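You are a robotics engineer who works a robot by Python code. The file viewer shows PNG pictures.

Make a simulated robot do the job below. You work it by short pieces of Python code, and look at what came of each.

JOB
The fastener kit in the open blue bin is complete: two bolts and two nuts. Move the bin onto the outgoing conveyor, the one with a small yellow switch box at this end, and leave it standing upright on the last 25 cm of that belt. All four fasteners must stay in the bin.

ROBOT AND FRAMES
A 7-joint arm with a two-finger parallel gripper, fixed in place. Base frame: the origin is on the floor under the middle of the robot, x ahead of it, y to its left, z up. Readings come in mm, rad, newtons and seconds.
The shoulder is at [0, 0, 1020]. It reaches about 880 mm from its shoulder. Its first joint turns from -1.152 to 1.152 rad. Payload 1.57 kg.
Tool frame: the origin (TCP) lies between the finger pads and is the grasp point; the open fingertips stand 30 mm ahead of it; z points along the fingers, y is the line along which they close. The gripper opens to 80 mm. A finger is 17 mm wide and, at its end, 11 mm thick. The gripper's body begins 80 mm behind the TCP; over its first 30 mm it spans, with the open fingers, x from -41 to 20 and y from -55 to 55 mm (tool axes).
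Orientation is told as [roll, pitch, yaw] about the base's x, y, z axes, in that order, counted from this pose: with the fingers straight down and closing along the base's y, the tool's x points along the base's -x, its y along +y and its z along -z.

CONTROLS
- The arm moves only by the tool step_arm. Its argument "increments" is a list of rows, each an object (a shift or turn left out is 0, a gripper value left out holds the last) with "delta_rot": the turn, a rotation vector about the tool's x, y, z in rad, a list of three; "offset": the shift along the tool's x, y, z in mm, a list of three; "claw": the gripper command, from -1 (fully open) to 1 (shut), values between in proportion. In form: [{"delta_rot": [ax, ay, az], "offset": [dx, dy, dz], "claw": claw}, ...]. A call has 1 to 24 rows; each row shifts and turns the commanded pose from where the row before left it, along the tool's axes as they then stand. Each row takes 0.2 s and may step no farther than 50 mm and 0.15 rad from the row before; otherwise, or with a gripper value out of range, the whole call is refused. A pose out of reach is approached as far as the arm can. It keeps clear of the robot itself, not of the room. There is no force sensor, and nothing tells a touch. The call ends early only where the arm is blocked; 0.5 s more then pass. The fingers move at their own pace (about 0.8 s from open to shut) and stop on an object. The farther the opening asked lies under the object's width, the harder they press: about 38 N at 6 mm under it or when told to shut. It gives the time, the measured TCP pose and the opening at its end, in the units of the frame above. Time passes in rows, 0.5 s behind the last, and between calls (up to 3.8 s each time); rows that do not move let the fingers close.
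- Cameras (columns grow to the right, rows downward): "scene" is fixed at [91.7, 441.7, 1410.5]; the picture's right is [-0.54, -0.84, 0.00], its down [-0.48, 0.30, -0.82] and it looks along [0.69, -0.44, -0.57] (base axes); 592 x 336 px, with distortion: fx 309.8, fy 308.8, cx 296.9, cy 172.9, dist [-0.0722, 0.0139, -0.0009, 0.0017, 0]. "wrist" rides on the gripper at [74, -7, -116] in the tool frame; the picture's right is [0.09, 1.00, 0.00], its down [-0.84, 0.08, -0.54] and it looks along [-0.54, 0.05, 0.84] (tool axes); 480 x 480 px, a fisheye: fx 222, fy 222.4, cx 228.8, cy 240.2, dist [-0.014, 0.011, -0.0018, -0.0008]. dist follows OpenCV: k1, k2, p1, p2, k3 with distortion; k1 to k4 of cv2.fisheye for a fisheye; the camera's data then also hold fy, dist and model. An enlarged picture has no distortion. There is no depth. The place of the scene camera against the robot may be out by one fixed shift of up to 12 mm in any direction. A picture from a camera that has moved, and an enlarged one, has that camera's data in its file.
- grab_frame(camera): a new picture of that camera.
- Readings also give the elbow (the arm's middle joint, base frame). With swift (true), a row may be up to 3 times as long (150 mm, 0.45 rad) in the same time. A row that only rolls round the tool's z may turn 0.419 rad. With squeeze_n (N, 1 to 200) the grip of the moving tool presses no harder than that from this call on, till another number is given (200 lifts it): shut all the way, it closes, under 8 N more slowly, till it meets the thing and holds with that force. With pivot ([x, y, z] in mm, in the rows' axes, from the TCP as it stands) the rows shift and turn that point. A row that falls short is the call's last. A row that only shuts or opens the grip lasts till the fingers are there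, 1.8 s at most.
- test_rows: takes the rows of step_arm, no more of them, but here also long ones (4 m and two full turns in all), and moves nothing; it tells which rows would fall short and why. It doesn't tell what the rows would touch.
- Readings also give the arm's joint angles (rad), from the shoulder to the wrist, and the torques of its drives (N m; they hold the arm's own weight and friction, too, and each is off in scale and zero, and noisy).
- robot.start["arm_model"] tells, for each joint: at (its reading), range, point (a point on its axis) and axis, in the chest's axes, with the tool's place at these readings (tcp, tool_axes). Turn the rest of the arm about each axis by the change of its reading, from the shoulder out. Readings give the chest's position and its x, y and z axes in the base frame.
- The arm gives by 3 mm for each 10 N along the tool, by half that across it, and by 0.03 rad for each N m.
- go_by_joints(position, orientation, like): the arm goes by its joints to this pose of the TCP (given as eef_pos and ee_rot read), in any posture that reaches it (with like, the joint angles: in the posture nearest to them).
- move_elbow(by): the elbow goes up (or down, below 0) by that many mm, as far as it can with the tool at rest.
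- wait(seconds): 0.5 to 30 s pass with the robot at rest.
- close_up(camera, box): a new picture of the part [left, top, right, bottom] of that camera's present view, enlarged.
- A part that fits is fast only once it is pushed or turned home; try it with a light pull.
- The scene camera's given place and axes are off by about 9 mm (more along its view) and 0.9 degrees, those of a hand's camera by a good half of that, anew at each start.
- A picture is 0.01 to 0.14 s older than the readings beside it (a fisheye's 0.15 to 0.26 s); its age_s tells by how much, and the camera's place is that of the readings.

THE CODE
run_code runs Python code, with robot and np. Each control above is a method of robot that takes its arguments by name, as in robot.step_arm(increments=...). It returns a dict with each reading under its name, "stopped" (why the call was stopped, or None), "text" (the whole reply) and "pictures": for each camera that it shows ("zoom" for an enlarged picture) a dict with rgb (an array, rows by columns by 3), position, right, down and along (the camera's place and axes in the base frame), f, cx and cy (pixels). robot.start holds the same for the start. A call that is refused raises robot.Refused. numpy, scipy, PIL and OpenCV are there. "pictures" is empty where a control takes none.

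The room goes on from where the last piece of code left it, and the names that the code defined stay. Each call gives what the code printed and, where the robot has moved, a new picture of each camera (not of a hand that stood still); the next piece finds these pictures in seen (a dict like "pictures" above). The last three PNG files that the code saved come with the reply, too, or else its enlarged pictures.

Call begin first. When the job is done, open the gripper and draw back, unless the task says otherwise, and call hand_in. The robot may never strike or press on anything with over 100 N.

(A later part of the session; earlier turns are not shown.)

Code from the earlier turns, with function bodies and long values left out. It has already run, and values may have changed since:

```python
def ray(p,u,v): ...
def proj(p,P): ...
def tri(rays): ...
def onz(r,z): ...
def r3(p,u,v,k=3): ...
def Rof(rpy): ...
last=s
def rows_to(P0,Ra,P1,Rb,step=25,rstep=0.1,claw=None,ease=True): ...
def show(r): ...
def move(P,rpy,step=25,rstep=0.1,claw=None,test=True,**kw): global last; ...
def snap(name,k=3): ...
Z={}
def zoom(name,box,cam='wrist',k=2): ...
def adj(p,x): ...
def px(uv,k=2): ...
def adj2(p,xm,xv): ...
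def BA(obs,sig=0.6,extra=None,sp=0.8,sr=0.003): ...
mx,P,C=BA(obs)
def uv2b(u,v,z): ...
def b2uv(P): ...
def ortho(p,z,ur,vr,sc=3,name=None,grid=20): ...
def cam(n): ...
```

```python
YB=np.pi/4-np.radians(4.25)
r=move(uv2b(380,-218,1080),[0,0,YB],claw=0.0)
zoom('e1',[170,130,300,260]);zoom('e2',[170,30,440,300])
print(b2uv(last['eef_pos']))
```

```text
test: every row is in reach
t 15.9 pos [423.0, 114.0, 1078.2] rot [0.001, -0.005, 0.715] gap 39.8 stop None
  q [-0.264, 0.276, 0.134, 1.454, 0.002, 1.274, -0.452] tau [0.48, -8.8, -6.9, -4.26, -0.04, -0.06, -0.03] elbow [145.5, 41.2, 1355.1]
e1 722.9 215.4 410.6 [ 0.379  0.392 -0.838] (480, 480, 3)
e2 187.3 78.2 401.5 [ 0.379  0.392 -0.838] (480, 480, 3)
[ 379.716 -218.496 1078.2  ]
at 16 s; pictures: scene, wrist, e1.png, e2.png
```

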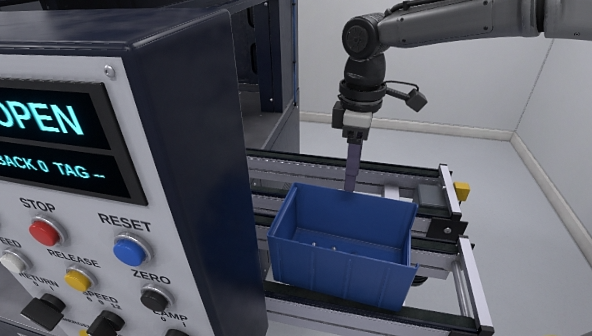

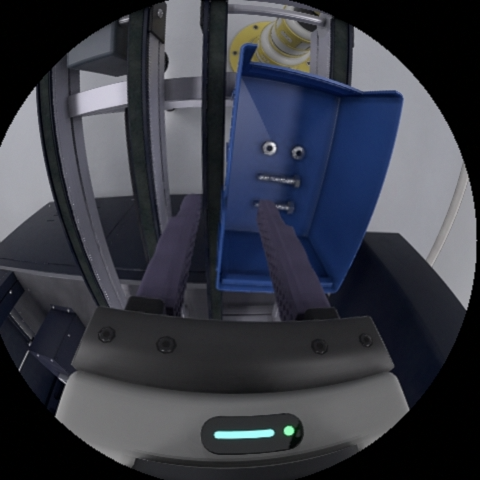

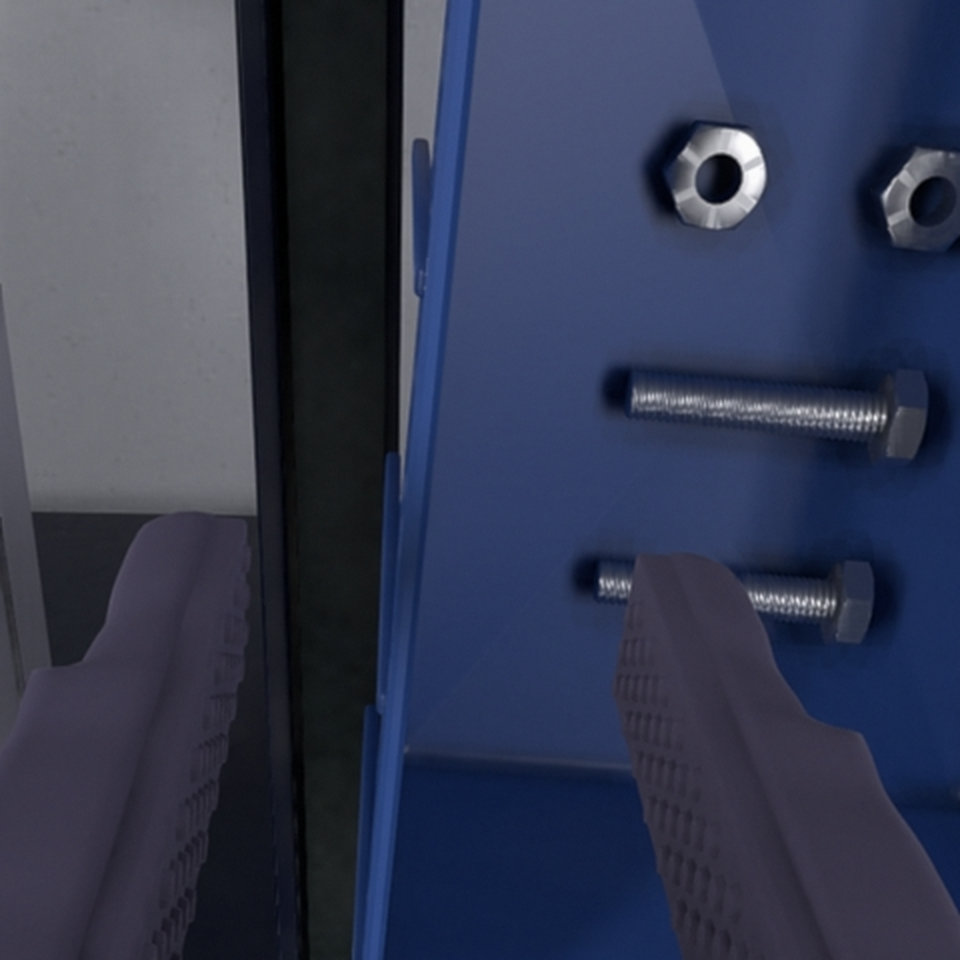

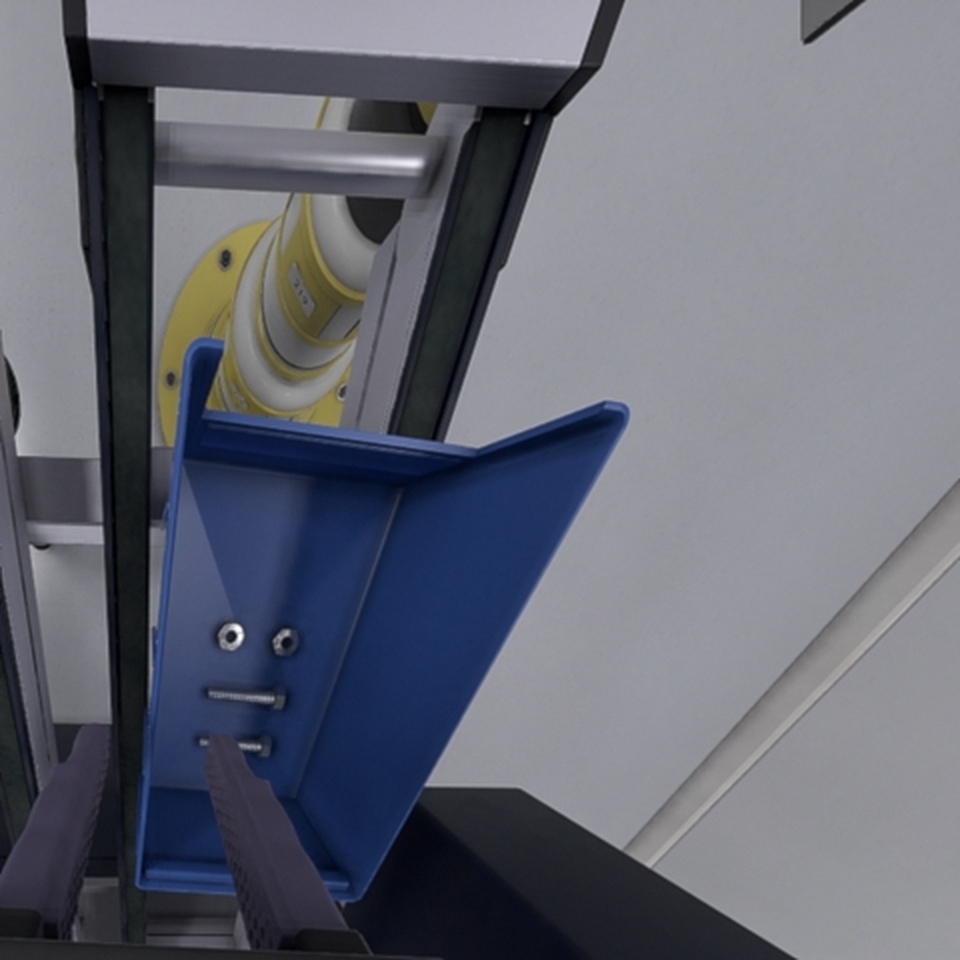

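```python
def intool(p,X): return p['R'].T@(X-p['tcp'])
def ontoolz(p,uv,z):
    o,d=ray(p,*px(uv)); o=intool(p,o); d=p['R'].T@d
    return o+d*(z-o[2])/d[2]
for c in (Z['e1'],cam('e1')):
    print('fingers',[ontoolz(c,uv,29).round(1) for uv in [(246,520),(637,557),(615,685)]])
    print('wall',[intool(c,onz(ray(c,*px(uv)),1017)).round(1) for uv in [(462,10),(436,300),(410,580),(369,950)]])
    print('wall uv',[b2uv(onz(ray(c,*px(uv)),1017)).round(1) for uv in [(462,10),(436,300),(410,580),(369,950)]])
c=cam('e2')
print([b2uv(onz(ray(c,*px(uv)),1017)).round(1) for uv in [(188,345),(629,410),(136,887),(358,900)]])
```

```text
fingers [array([ 16.3, -21.4,  29. ]), array([15.9, 19.9, 29. ]), array([ 0.7, 20. , 29. ])]
wall [array([62.8, -2.9, 60.9]), array([32.9, -3. , 61. ]), array([-2.7, -3.1, 61.2]), array([-64.3,  -4.4,  61.5])]
wall uv [array([ 317.2, -217. , 1017. ]), array([ 347. , -219.1, 1017. ]), array([ 382.5, -221.8, 1017. ]), array([ 443.9, -227.4, 1017. ])]
fingers [array([ 16.3, -20.4,  29. ]), array([15.9, 20.9, 29. ]), array([ 0.6, 21. , 29. ])]
wall [array([62.6, -1.8, 60.9]), array([32.8, -1.8, 61. ]), array([-2.7, -1.9, 61.2]), array([-64.4,  -3.1,  61.5])]
wall uv [array([ 317.4, -215.9, 1017. ]), array([ 347.2, -217.9, 1017. ]), array([ 382.6, -220.6, 1017. ]), array([ 444. , -226.1, 1017. ])]
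[array([ 249.8, -210.8, 1017. ]), array([ 260.9,  -62.7, 1017. ]), array([ 485.7, -229.3, 1017. ]), array([ 495.8,  -79.6, 1017. ])]
at 16 s; pictures: none, as the robot has not moved
```

```python
YB=0.707
r=move(uv2b(387,-220.5,1060),[0,0,YB],step=12,claw=0.1)
r=move(uv2b(387,-220.5,978),[0,0,YB],step=15,claw=0.1)
print(b2uv(last['eef_pos']))
zoom('f1',[160,90,310,240]);zoom('s2',[250,140,450,320],cam='scene')
```

```text
test: every row is in reach
t 16.7 pos [429.4, 118.4, 1060.6] rot [-0.001, 0.005, 0.702] gap 35.8 stop None
  q [-0.272, 0.305, 0.15, 1.449, -0.003, 1.243, -0.431] tau [-0.1, -9.05, -7.41, -4.65, -0.13, -0.06, 0.03] elbow [156.8, 44.2, 1351.8]
test: every row is in reach
t 18.8 pos [428.9, 118.5, 978.5] rot [-0.001, 0.001, 0.713] gap 35.8 stop None
  q [-0.269, 0.326, 0.264, 1.555, 0.0, 0.998, -0.442] tau [0.13, -9.04, -7.38, -3.78, -0.14, -0.03, 0.0] elbow [181.9, 48.0, 1332.8]
[ 387.07  -219.486  978.5  ]
f1 561.9 218.0 480.5 [ 0.375  0.39  -0.841] (480, 480, 3)
s2 557.1 197.0 60.1 [ 0.695 -0.442 -0.568] (335, 592, 3)
at 19 s; pictures: scene, wrist, f1.png, s2.png
```

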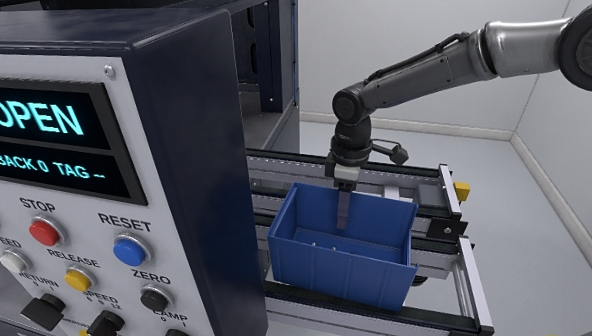

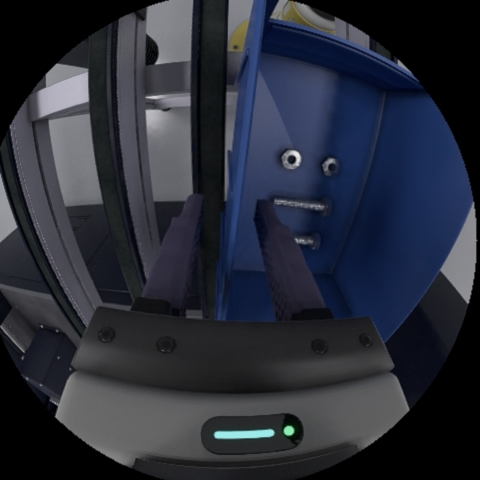

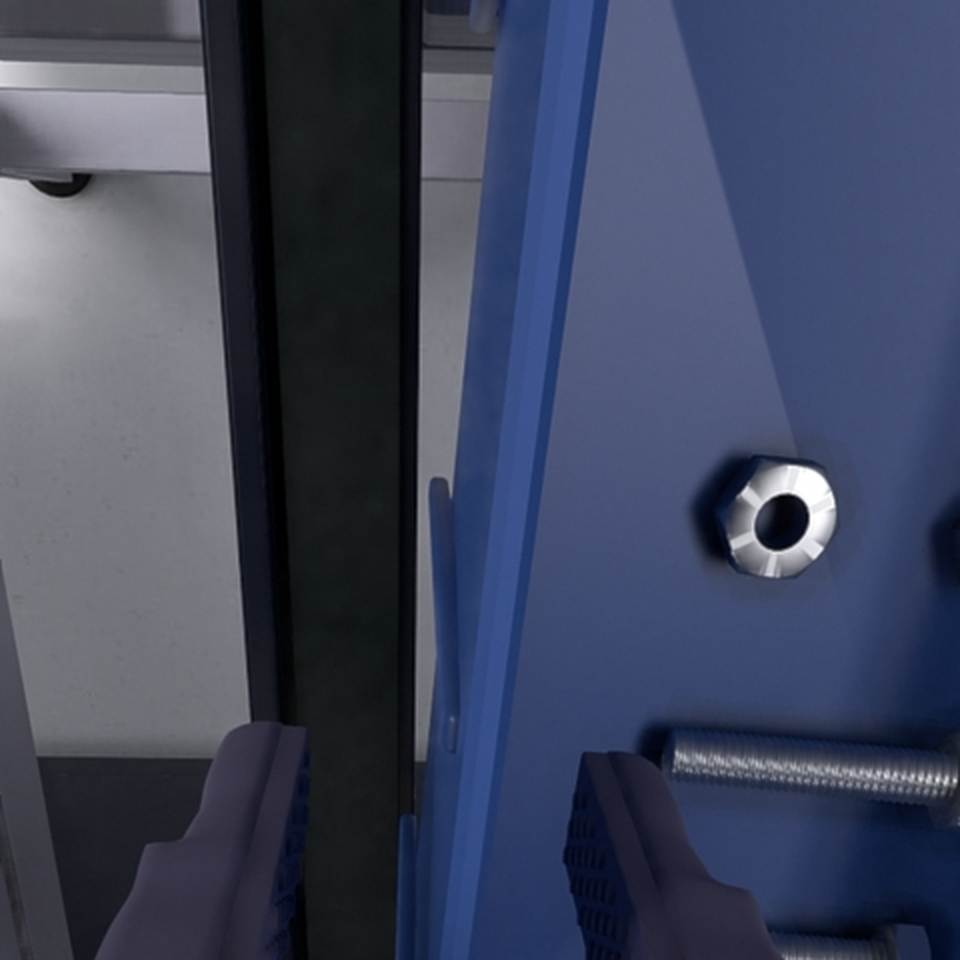

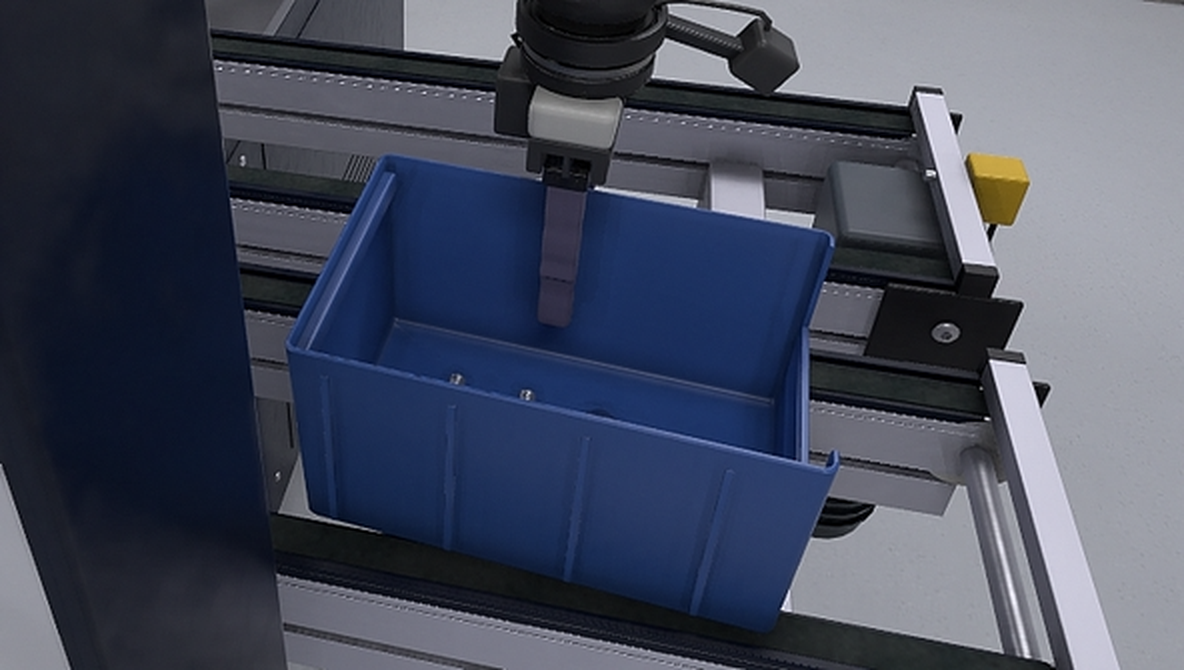

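```python
c=cam('f1')
print('fingers',[ontoolz(c,uv,29).round(1) for uv in [(305,728),(583,753)]])
pp=[(577,0),(527,480),(457,950)]
print('wall',[intool(c,onz(ray(c,*px(uv)),1017)).round(1) for uv in pp])
print('wall uv',[b2uv(onz(ray(c,*px(uv)),1017)).round(1) for uv in pp])
print('base',[intool(c,onz(ray(c,*px(uv)),895)).round(1) for uv in [(497,40),(455,470),(425,780)]])
print('nut',b2uv(tri([ray(cam('f1'),*px((783,521))),ray(cam('e1'),*px((718,178))),ray(cam('b1'),*px((430,478))),ray(cam('a1'),*px((277,564)))])[0]))
V6=snap('v6',2)
```

```text
fingers [array([ 16. , -18.4,  29. ]), array([15.8, 19.3, 29. ])]
wall [array([ 83.6,  -0.1, -38.4]), array([ 60.3,   0.4, -38.4]), array([ 25.1,  -0.4, -38.5])]
wall uv [array([ 303.7, -213.5, 1017. ]), array([ 327. , -214.7, 1017. ]), array([ 362.1, -218.1, 1017. ])]
base [array([96. ,  0.7, 83.6]), array([41. ,  0.5, 83.5]), array([-13.9,   0.3,  83.5])]
nut [ 352.846 -163.445  900.561]
view 5 [ 378.5   65.8 1093.3]
at 19 s; pictures: v6.png
```

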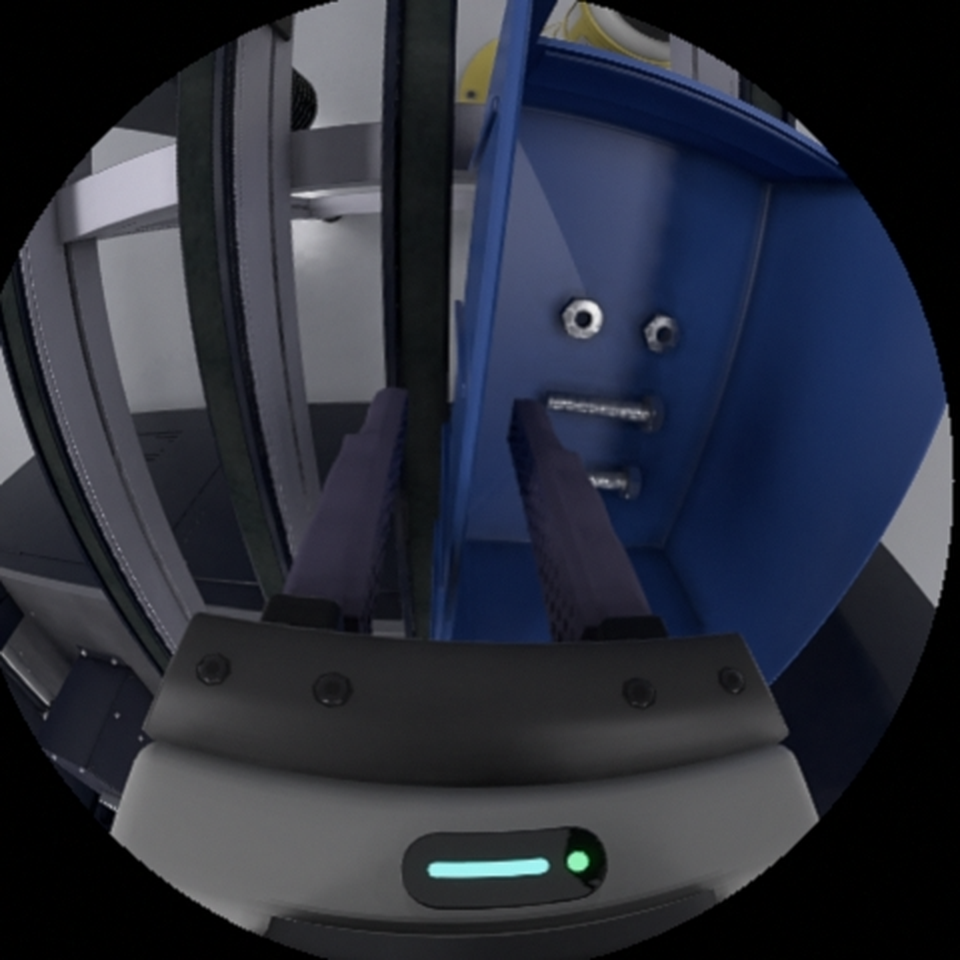

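```python
rows=[{'claw':float(c)} for c in (0.3,0.5,0.65,0.75,0.85,1.0)]+[{'claw':1.0}]*2
last=robot.step_arm(increments=rows); show(last)
G=dict(last)
zoom('g1',[160,90,310,240]);zoom('s3',[250,140,450,320],cam='scene')
```

```text
t 21.4 pos [430.1, 119.3, 980.0] rot [0.019, 0.001, 0.712] gap 2.8 stop None
  q [-0.262, 0.332, 0.26, 1.548, 0.019, 1.009, -0.461] tau [0.5, -8.61, -6.87, -3.58, -0.65, -0.15, 0.05] elbow [178.7, 48.7, 1332.6]
g1 561.9 218.0 480.5 [ 0.365  0.402 -0.84 ] (480, 480, 3)
s3 557.1 197.0 60.1 [ 0.695 -0.442 -0.568] (335, 592, 3)
at 21 s; pictures: scene, wrist, g1.png, s3.png
```

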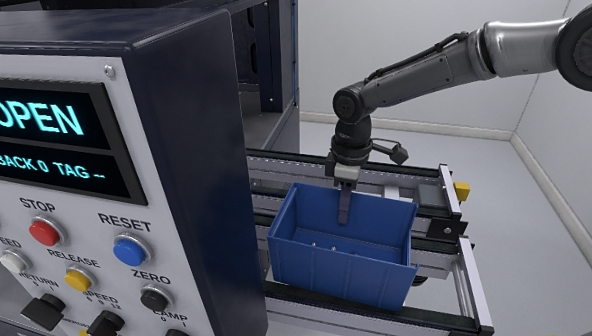

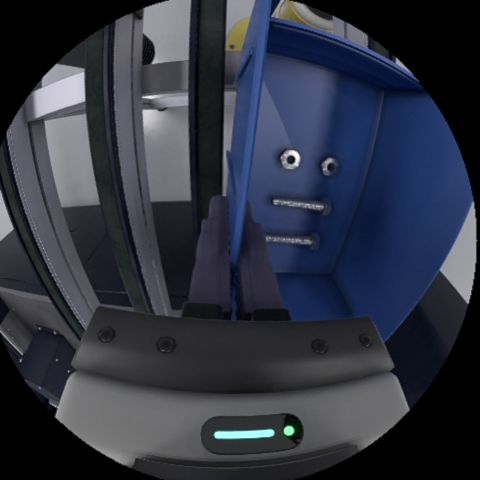

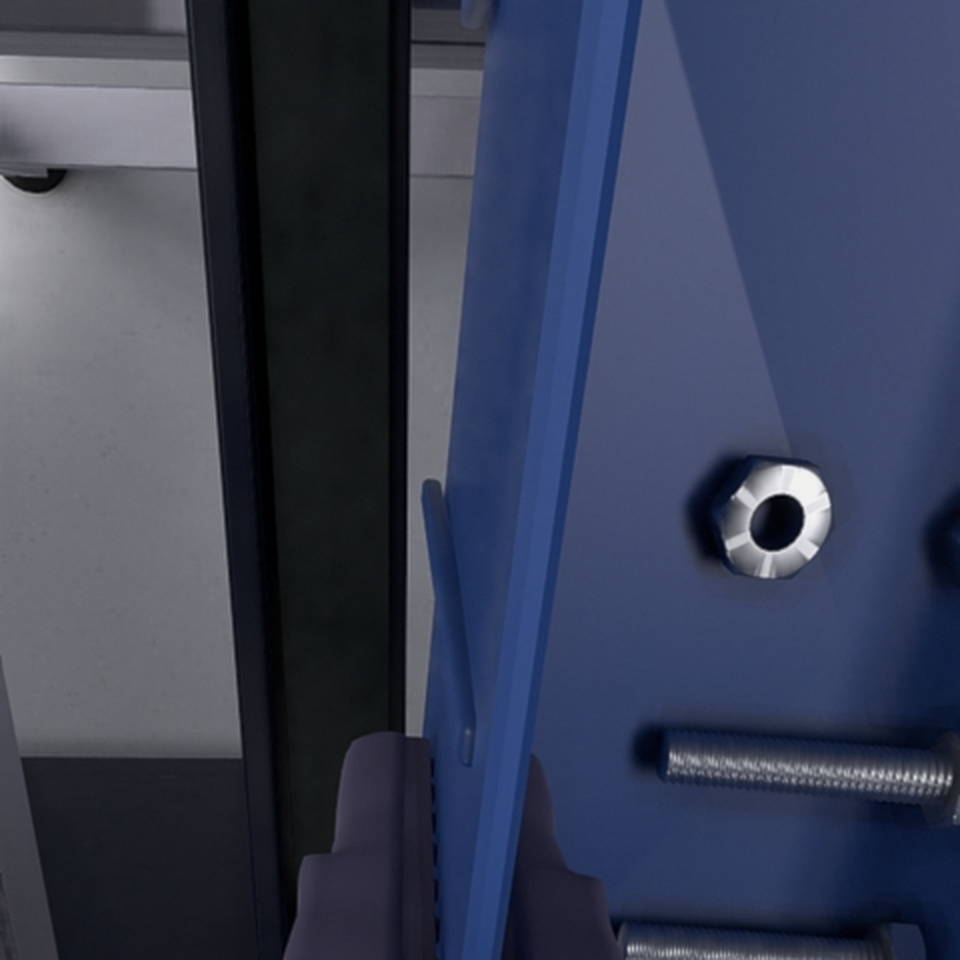

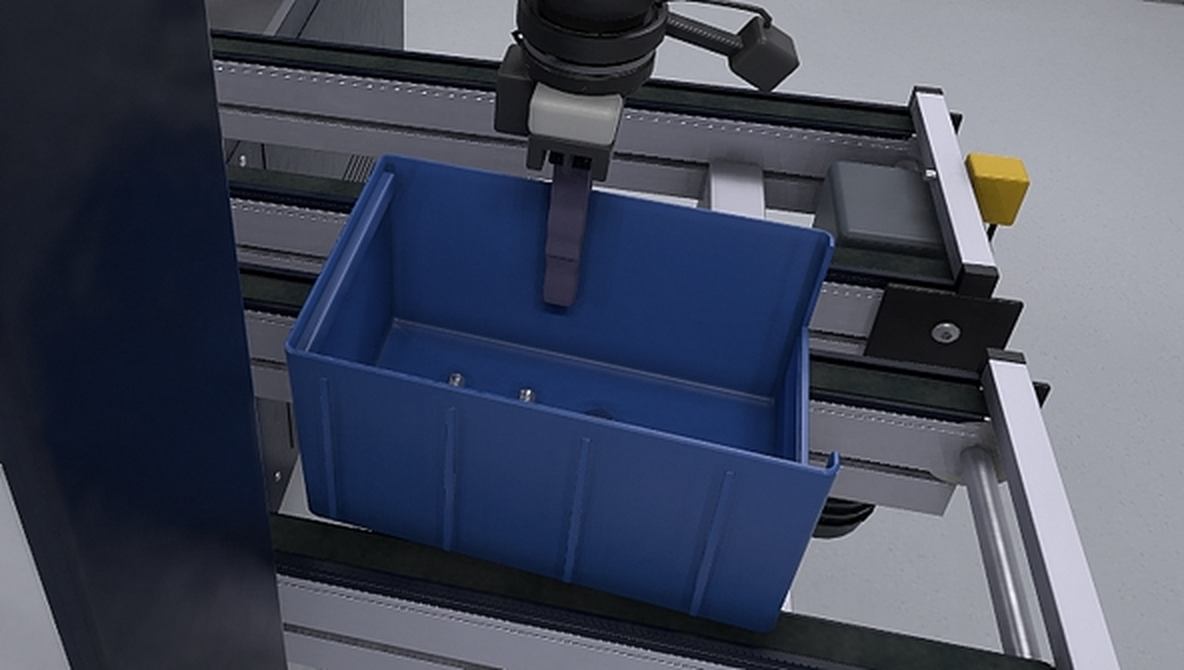

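```python
rows=[{'offset':[0,0,-d],'delta_rot':[-a,0,0]} for d,a in ((1,.006),(2,.008),(3,.006),(5,0),(7,0),(9,0),(8,0),(6,0),(3,0),(1,0))]
last=robot.step_arm(increments=rows); show(last); print(b2uv(last['eef_pos']))
zoom('h1',[160,90,310,240]);zoom('s4',[250,140,450,320],cam='scene')
```

```text
t 23.9 pos [431.6, 117.5, 1023.2] rot [0.022, 0.004, 0.711] gap 2.8 stop None
  q [-0.257, 0.316, 0.204, 1.489, 0.021, 1.145, -0.466] tau [0.26, -10.69, -9.53, -5.55, 0.3, 0.31, -0.02] elbow [167.7, 44.0, 1341.0]
[ 388.272 -222.102 1023.2  ]
h1 561.9 218.0 480.5 [ 0.363  0.403 -0.84 ] (480, 480, 3)
s4 557.1 197.0 60.1 [ 0.695 -0.442 -0.568] (335, 592, 3)
at 24 s; pictures: scene, wrist, h1.png, s4.png
```

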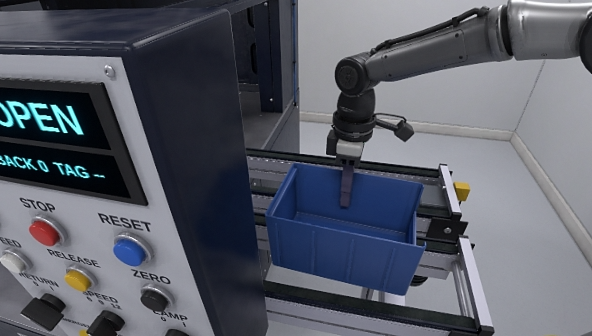

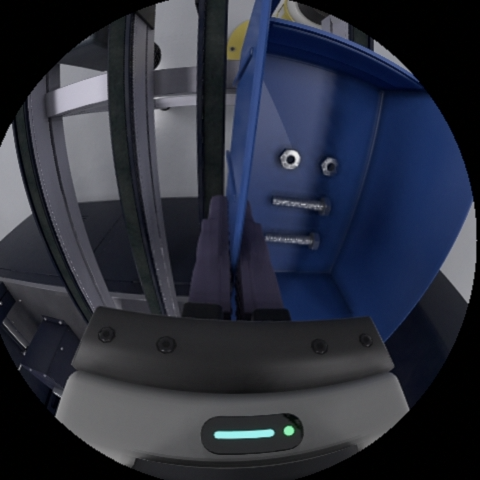

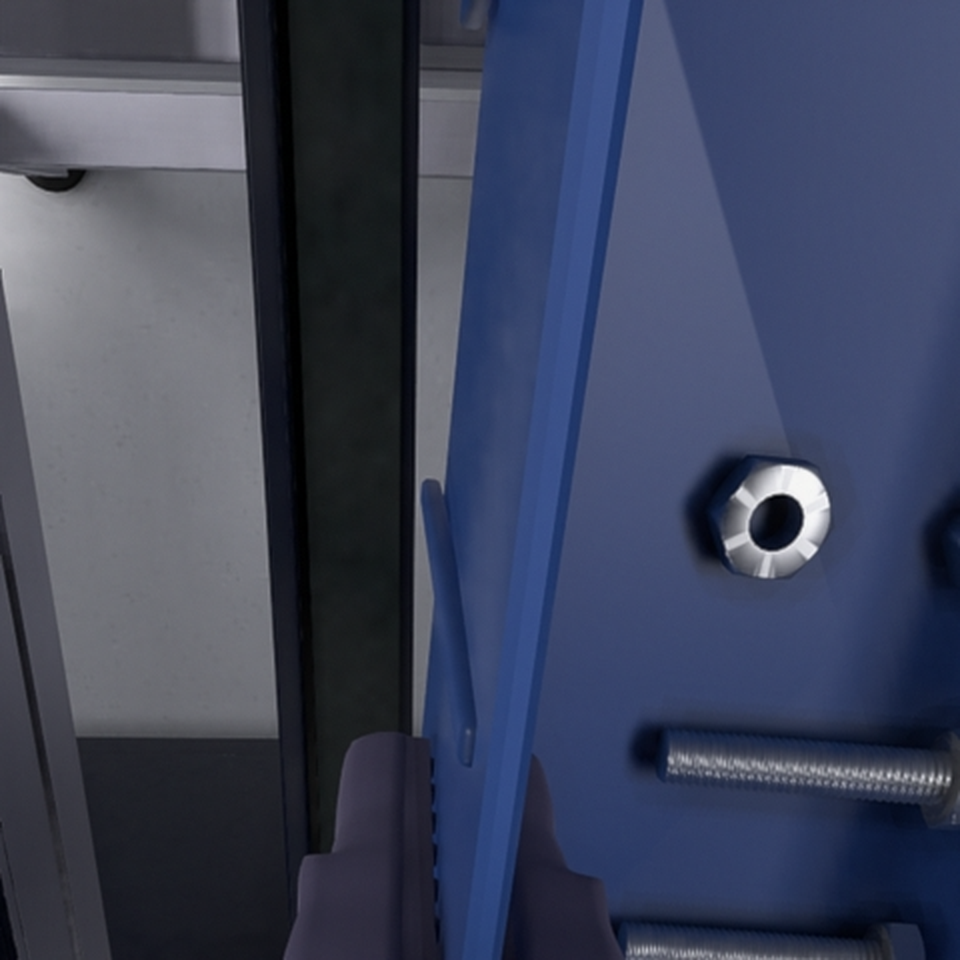

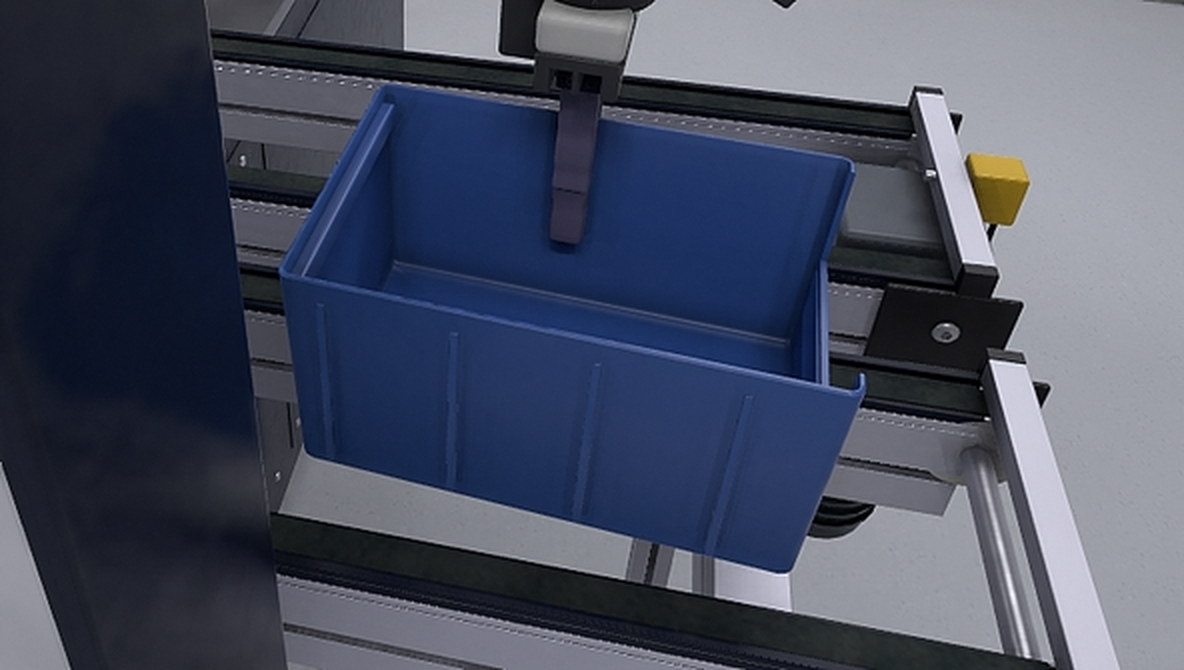

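```python
tgt=(281.5,-501.6)
r=move(uv2b(*tgt,1024),[0.021,0.001,0.692],step=19)
print(b2uv(last['eef_pos']))
zoom('i1',[170,20,330,240]);zoom('s5',[330,100,480,240],cam='scene')
```

```text
test: every row is in reach
t 28.9 pos [553.1, -157.1, 1025.6] rot [0.025, -0.005, 0.69] gap 2.8 stop None
  q [0.283, 0.792, 0.031, 0.874, 0.017, 1.461, -0.976] tau [-0.2, -14.88, -10.5, -5.49, 0.05, 0.27, 0.07] elbow [274.3, -78.7, 1255.1]
[ 280.014 -502.187 1025.6  ]
i1 271.6 187.7 480.2 [ 0.374  0.402 -0.836] (480, 480, 3)
s5 718.7 39.6 173.8 [ 0.695 -0.442 -0.568] (335, 592, 3)
at 29 s; pictures: scene, wrist, i1.png, s5.png
```

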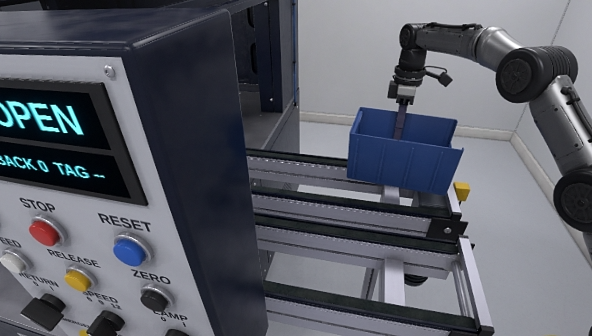

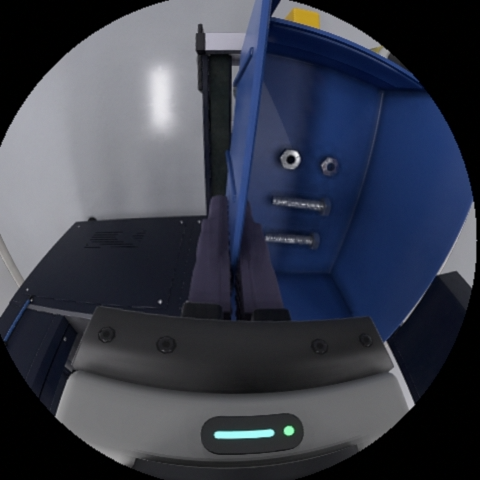

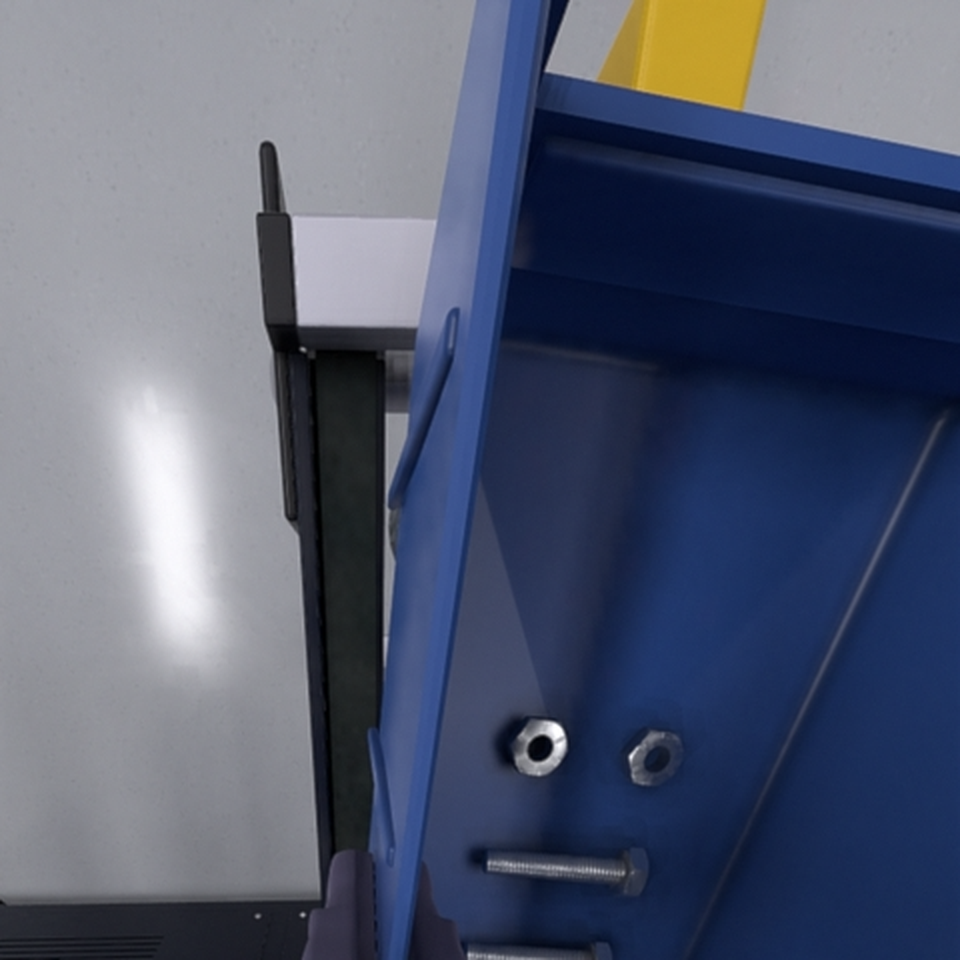

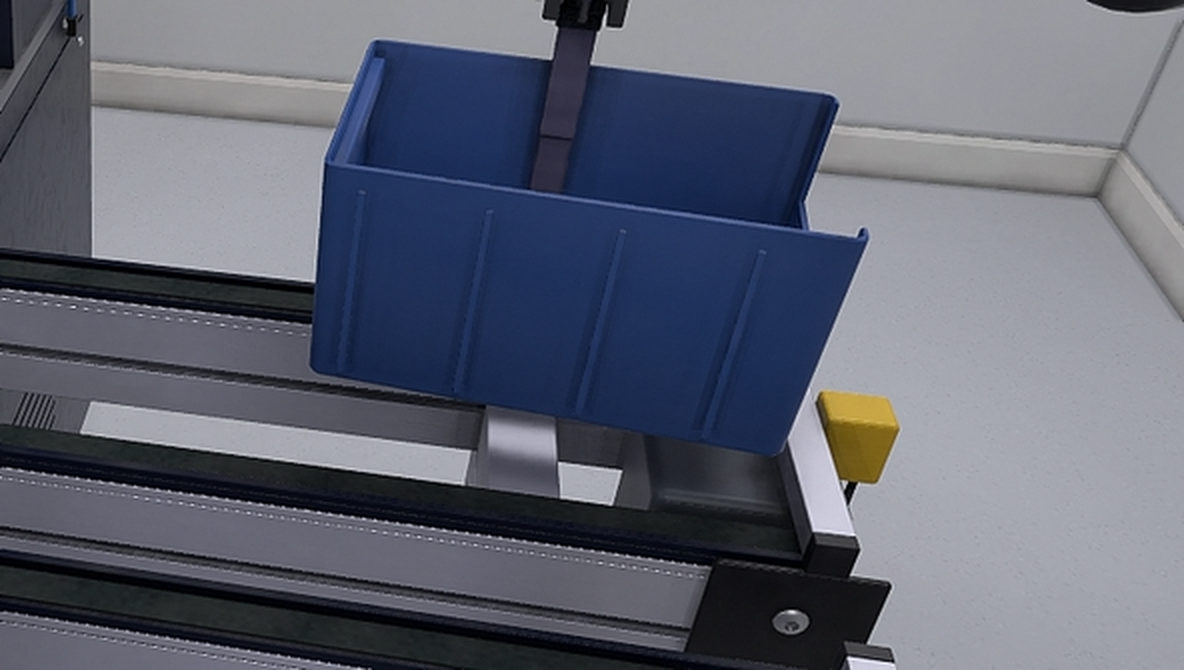

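```python
print('motor',b2uv(tri([ray(C['c1'],*px((462,364))),ray(C['a3'],*px((720,436))),ray(C['b2'],*px((660,580))),ray(cam('d2'),*px((812,192)))])[0]))
c=cam('i1'); zb=893+last['eef_pos'][2]-980
f=lambda uv,z:b2uv(onz(ray(c,*px(uv)),z)).round(1)
print('bar',f((291,215),912),f((297,326),912))
print('belt inner',f((377,360),893),f((378,700),893),'outer',f((317,360),893),f((330,800),893))
print('bin base edge',f((417,330),zb),f((396,560),zb),f((383,720),zb),'rib bottoms',f((394,506),zb+1),f((373,731),zb+1))
print('floor corner FL',f((947,412),zb+3))
ortho(c,zb,(100,300),(-540,-340),4,'o5',grid=10)
ortho(c,893,(100,300),(-540,-340),4,'o6',grid=10);
```

```text
motor [ 196.562 -386.745  878.788]
bar [ 121.8 -518.7  912. ] [ 141.5 -518.7  912. ]
belt inner [ 143.  -495.5  893. ] [ 240.1 -495.   893. ] outer [ 143.2 -514.3  893. ] [ 281.1 -516.6  893. ]
bin base edge [ 149.5 -487.   938.6] [ 196.  -491.3  938.6] [ 240.1 -494.8  938.6] rib bottoms [ 183.7 -492.2  939.6] [ 243.4 -498.3  939.6]
floor corner FL [ 164.  -344.4  941.6]
at 29 s; pictures: o5.png, o6.png
```

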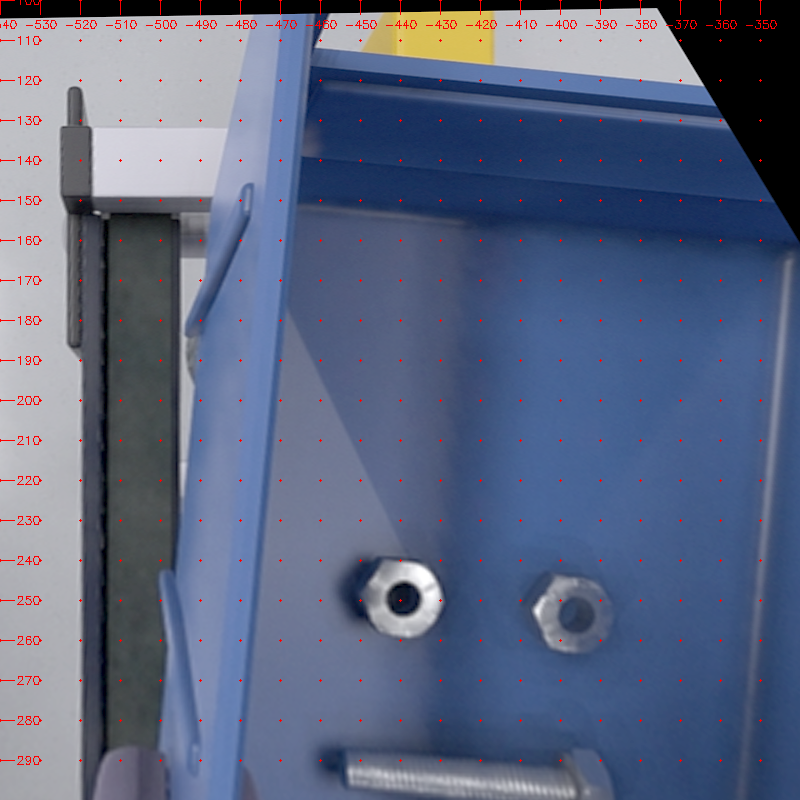

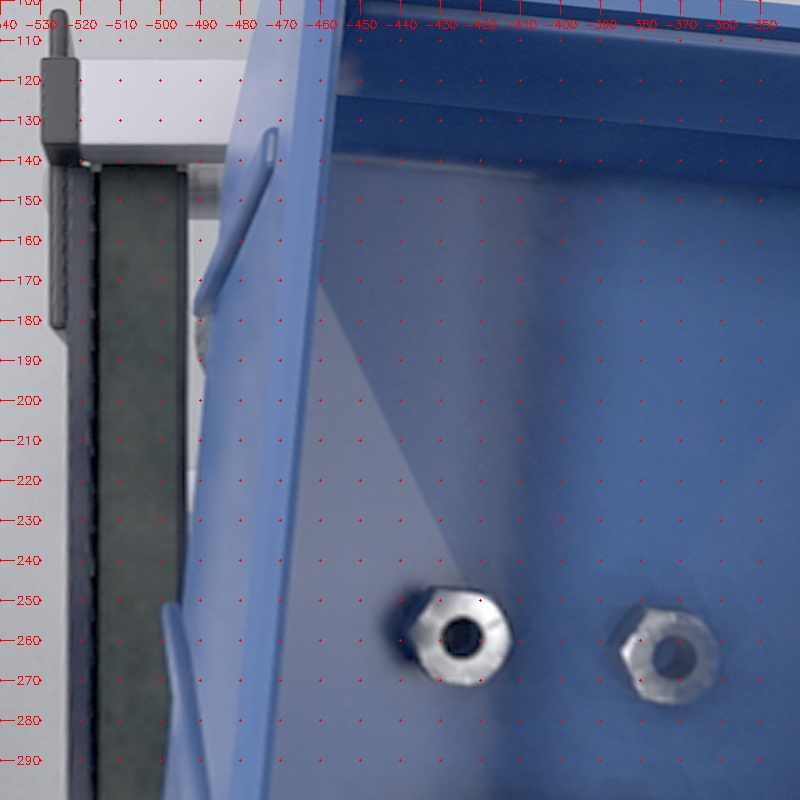

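```python
r=move(uv2b(281.5,-500.2,986),[0.022,0.0,0.691],step=8)
print(b2uv(last['eef_pos']))
zoom('j1',[180,20,300,210]);zoom('s6',[335,160,475,235],cam='scene')
c=cam('j1'); ortho(c,895,(110,310),(-540,-440),5,'o7',grid=10);
```

```text
test: every row is in reach
t 30.9 pos [553.6, -155.0, 985.8] rot [0.02, 0.0, 0.69] gap 2.8 stop None
  q [0.278, 0.778, 0.089, 0.951, 0.012, 1.34, -0.972] tau [0.03, -14.52, -11.08, -5.8, 0.09, 0.42, -0.01] elbow [277.5, -77.2, 1247.5]
[ 281.853 -501.056  985.8  ]
j1 318.1 211.1 523.3 [ 0.372  0.395 -0.84 ] (480, 480, 3)
s6 1271.6 -156.5 62.9 [ 0.695 -0.442 -0.568] (335, 592, 3)
at 31 s; pictures: scene, wrist, j1.png, s6.png, o7.png
```

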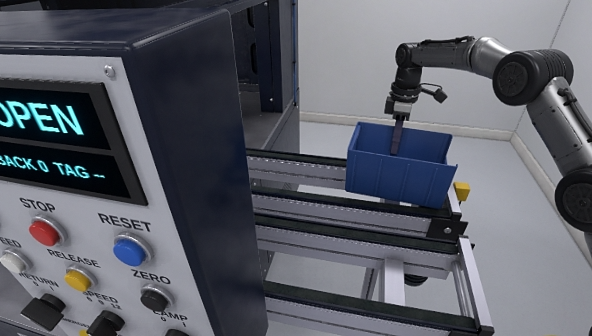

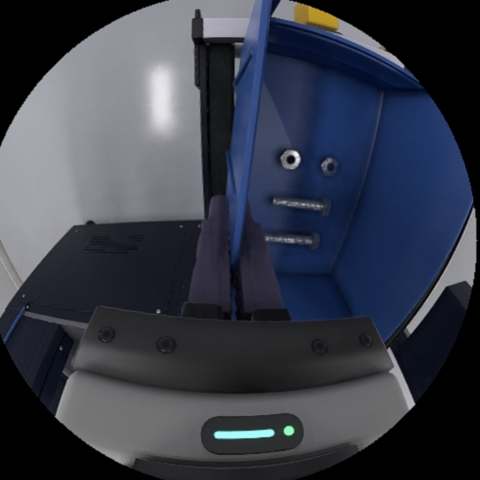

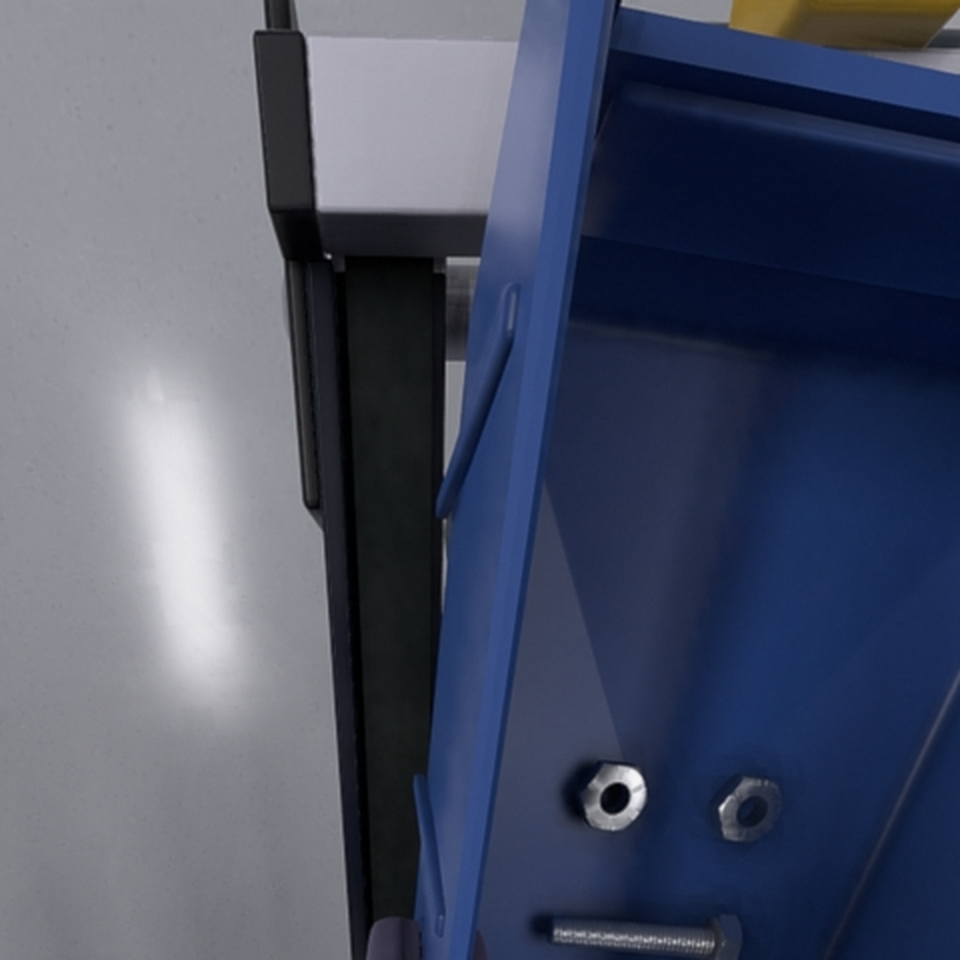

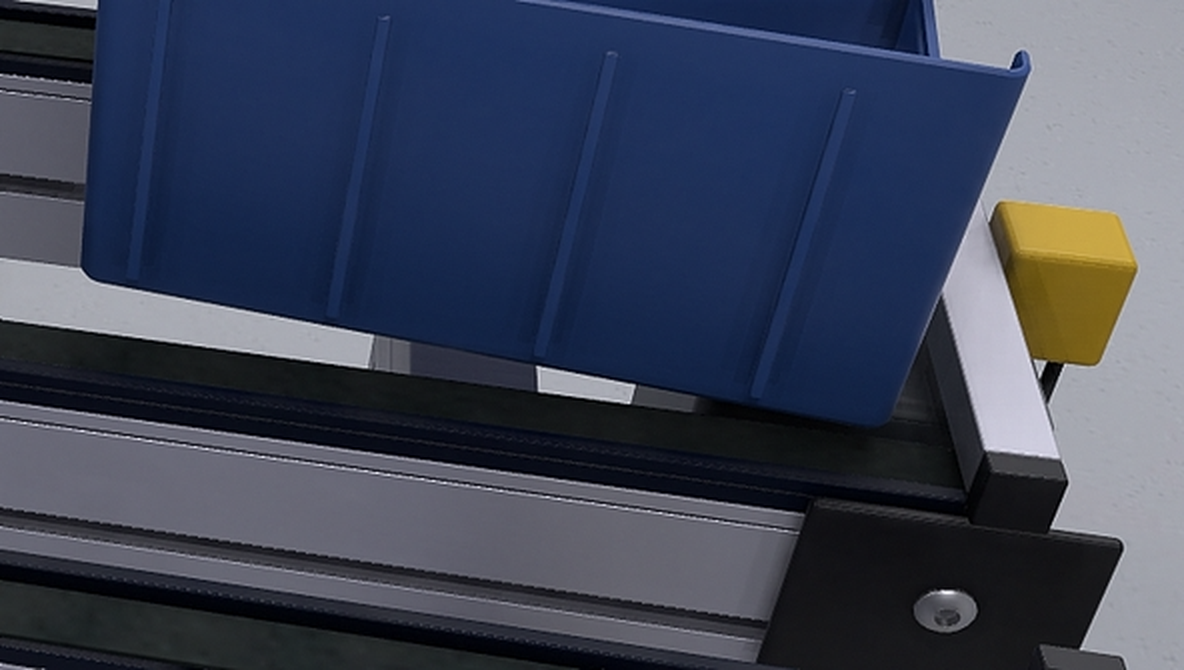

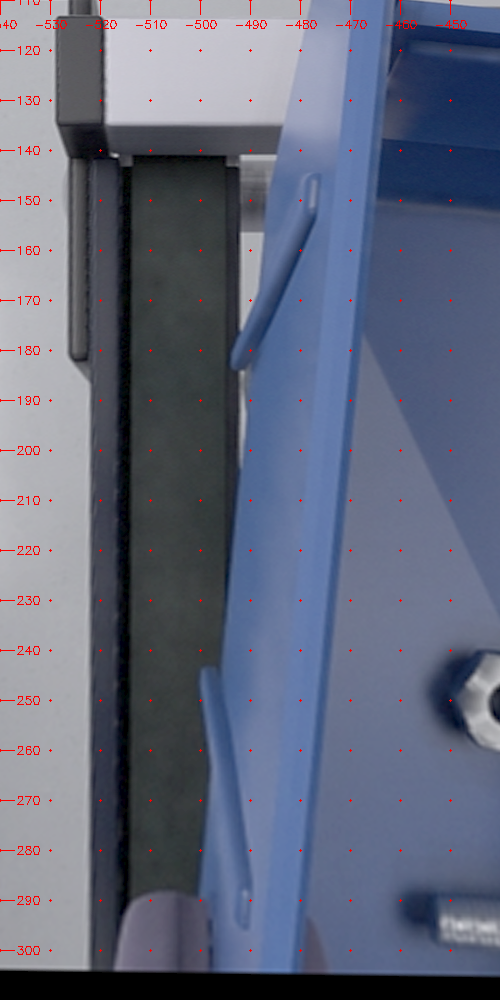

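```python
r=move(uv2b(282,-496,983),[0.022,0.0,0.689],step=2.5,test=False)
print(b2uv(last['eef_pos']))
zoom('k1',[180,20,300,210]);zoom('s7',[335,160,475,235],cam='scene')
c=cam('k1'); ortho(c,894,(110,310),(-540,-440),5,'o8',grid=10);
```

```text
t 32.4 pos [549.2, -152.2, 981.2] rot [0.02, 0.0, 0.69] gap 2.8 stop None
  q [0.272, 0.759, 0.101, 0.979, 0.012, 1.318, -0.967] tau [-0.18, -14.87, -10.77, -5.19, 0.05, 0.44, 0.05] elbow [274.7, -74.7, 1251.9]
[ 280.721 -495.965  981.2  ]
k1 318.1 211.1 523.3 [ 0.373  0.395 -0.839] (480, 480, 3)
s7 1271.6 -156.5 62.9 [ 0.695 -0.442 -0.568] (335, 592, 3)
at 32 s; pictures: scene, wrist, k1.png, s7.png, o8.png
```

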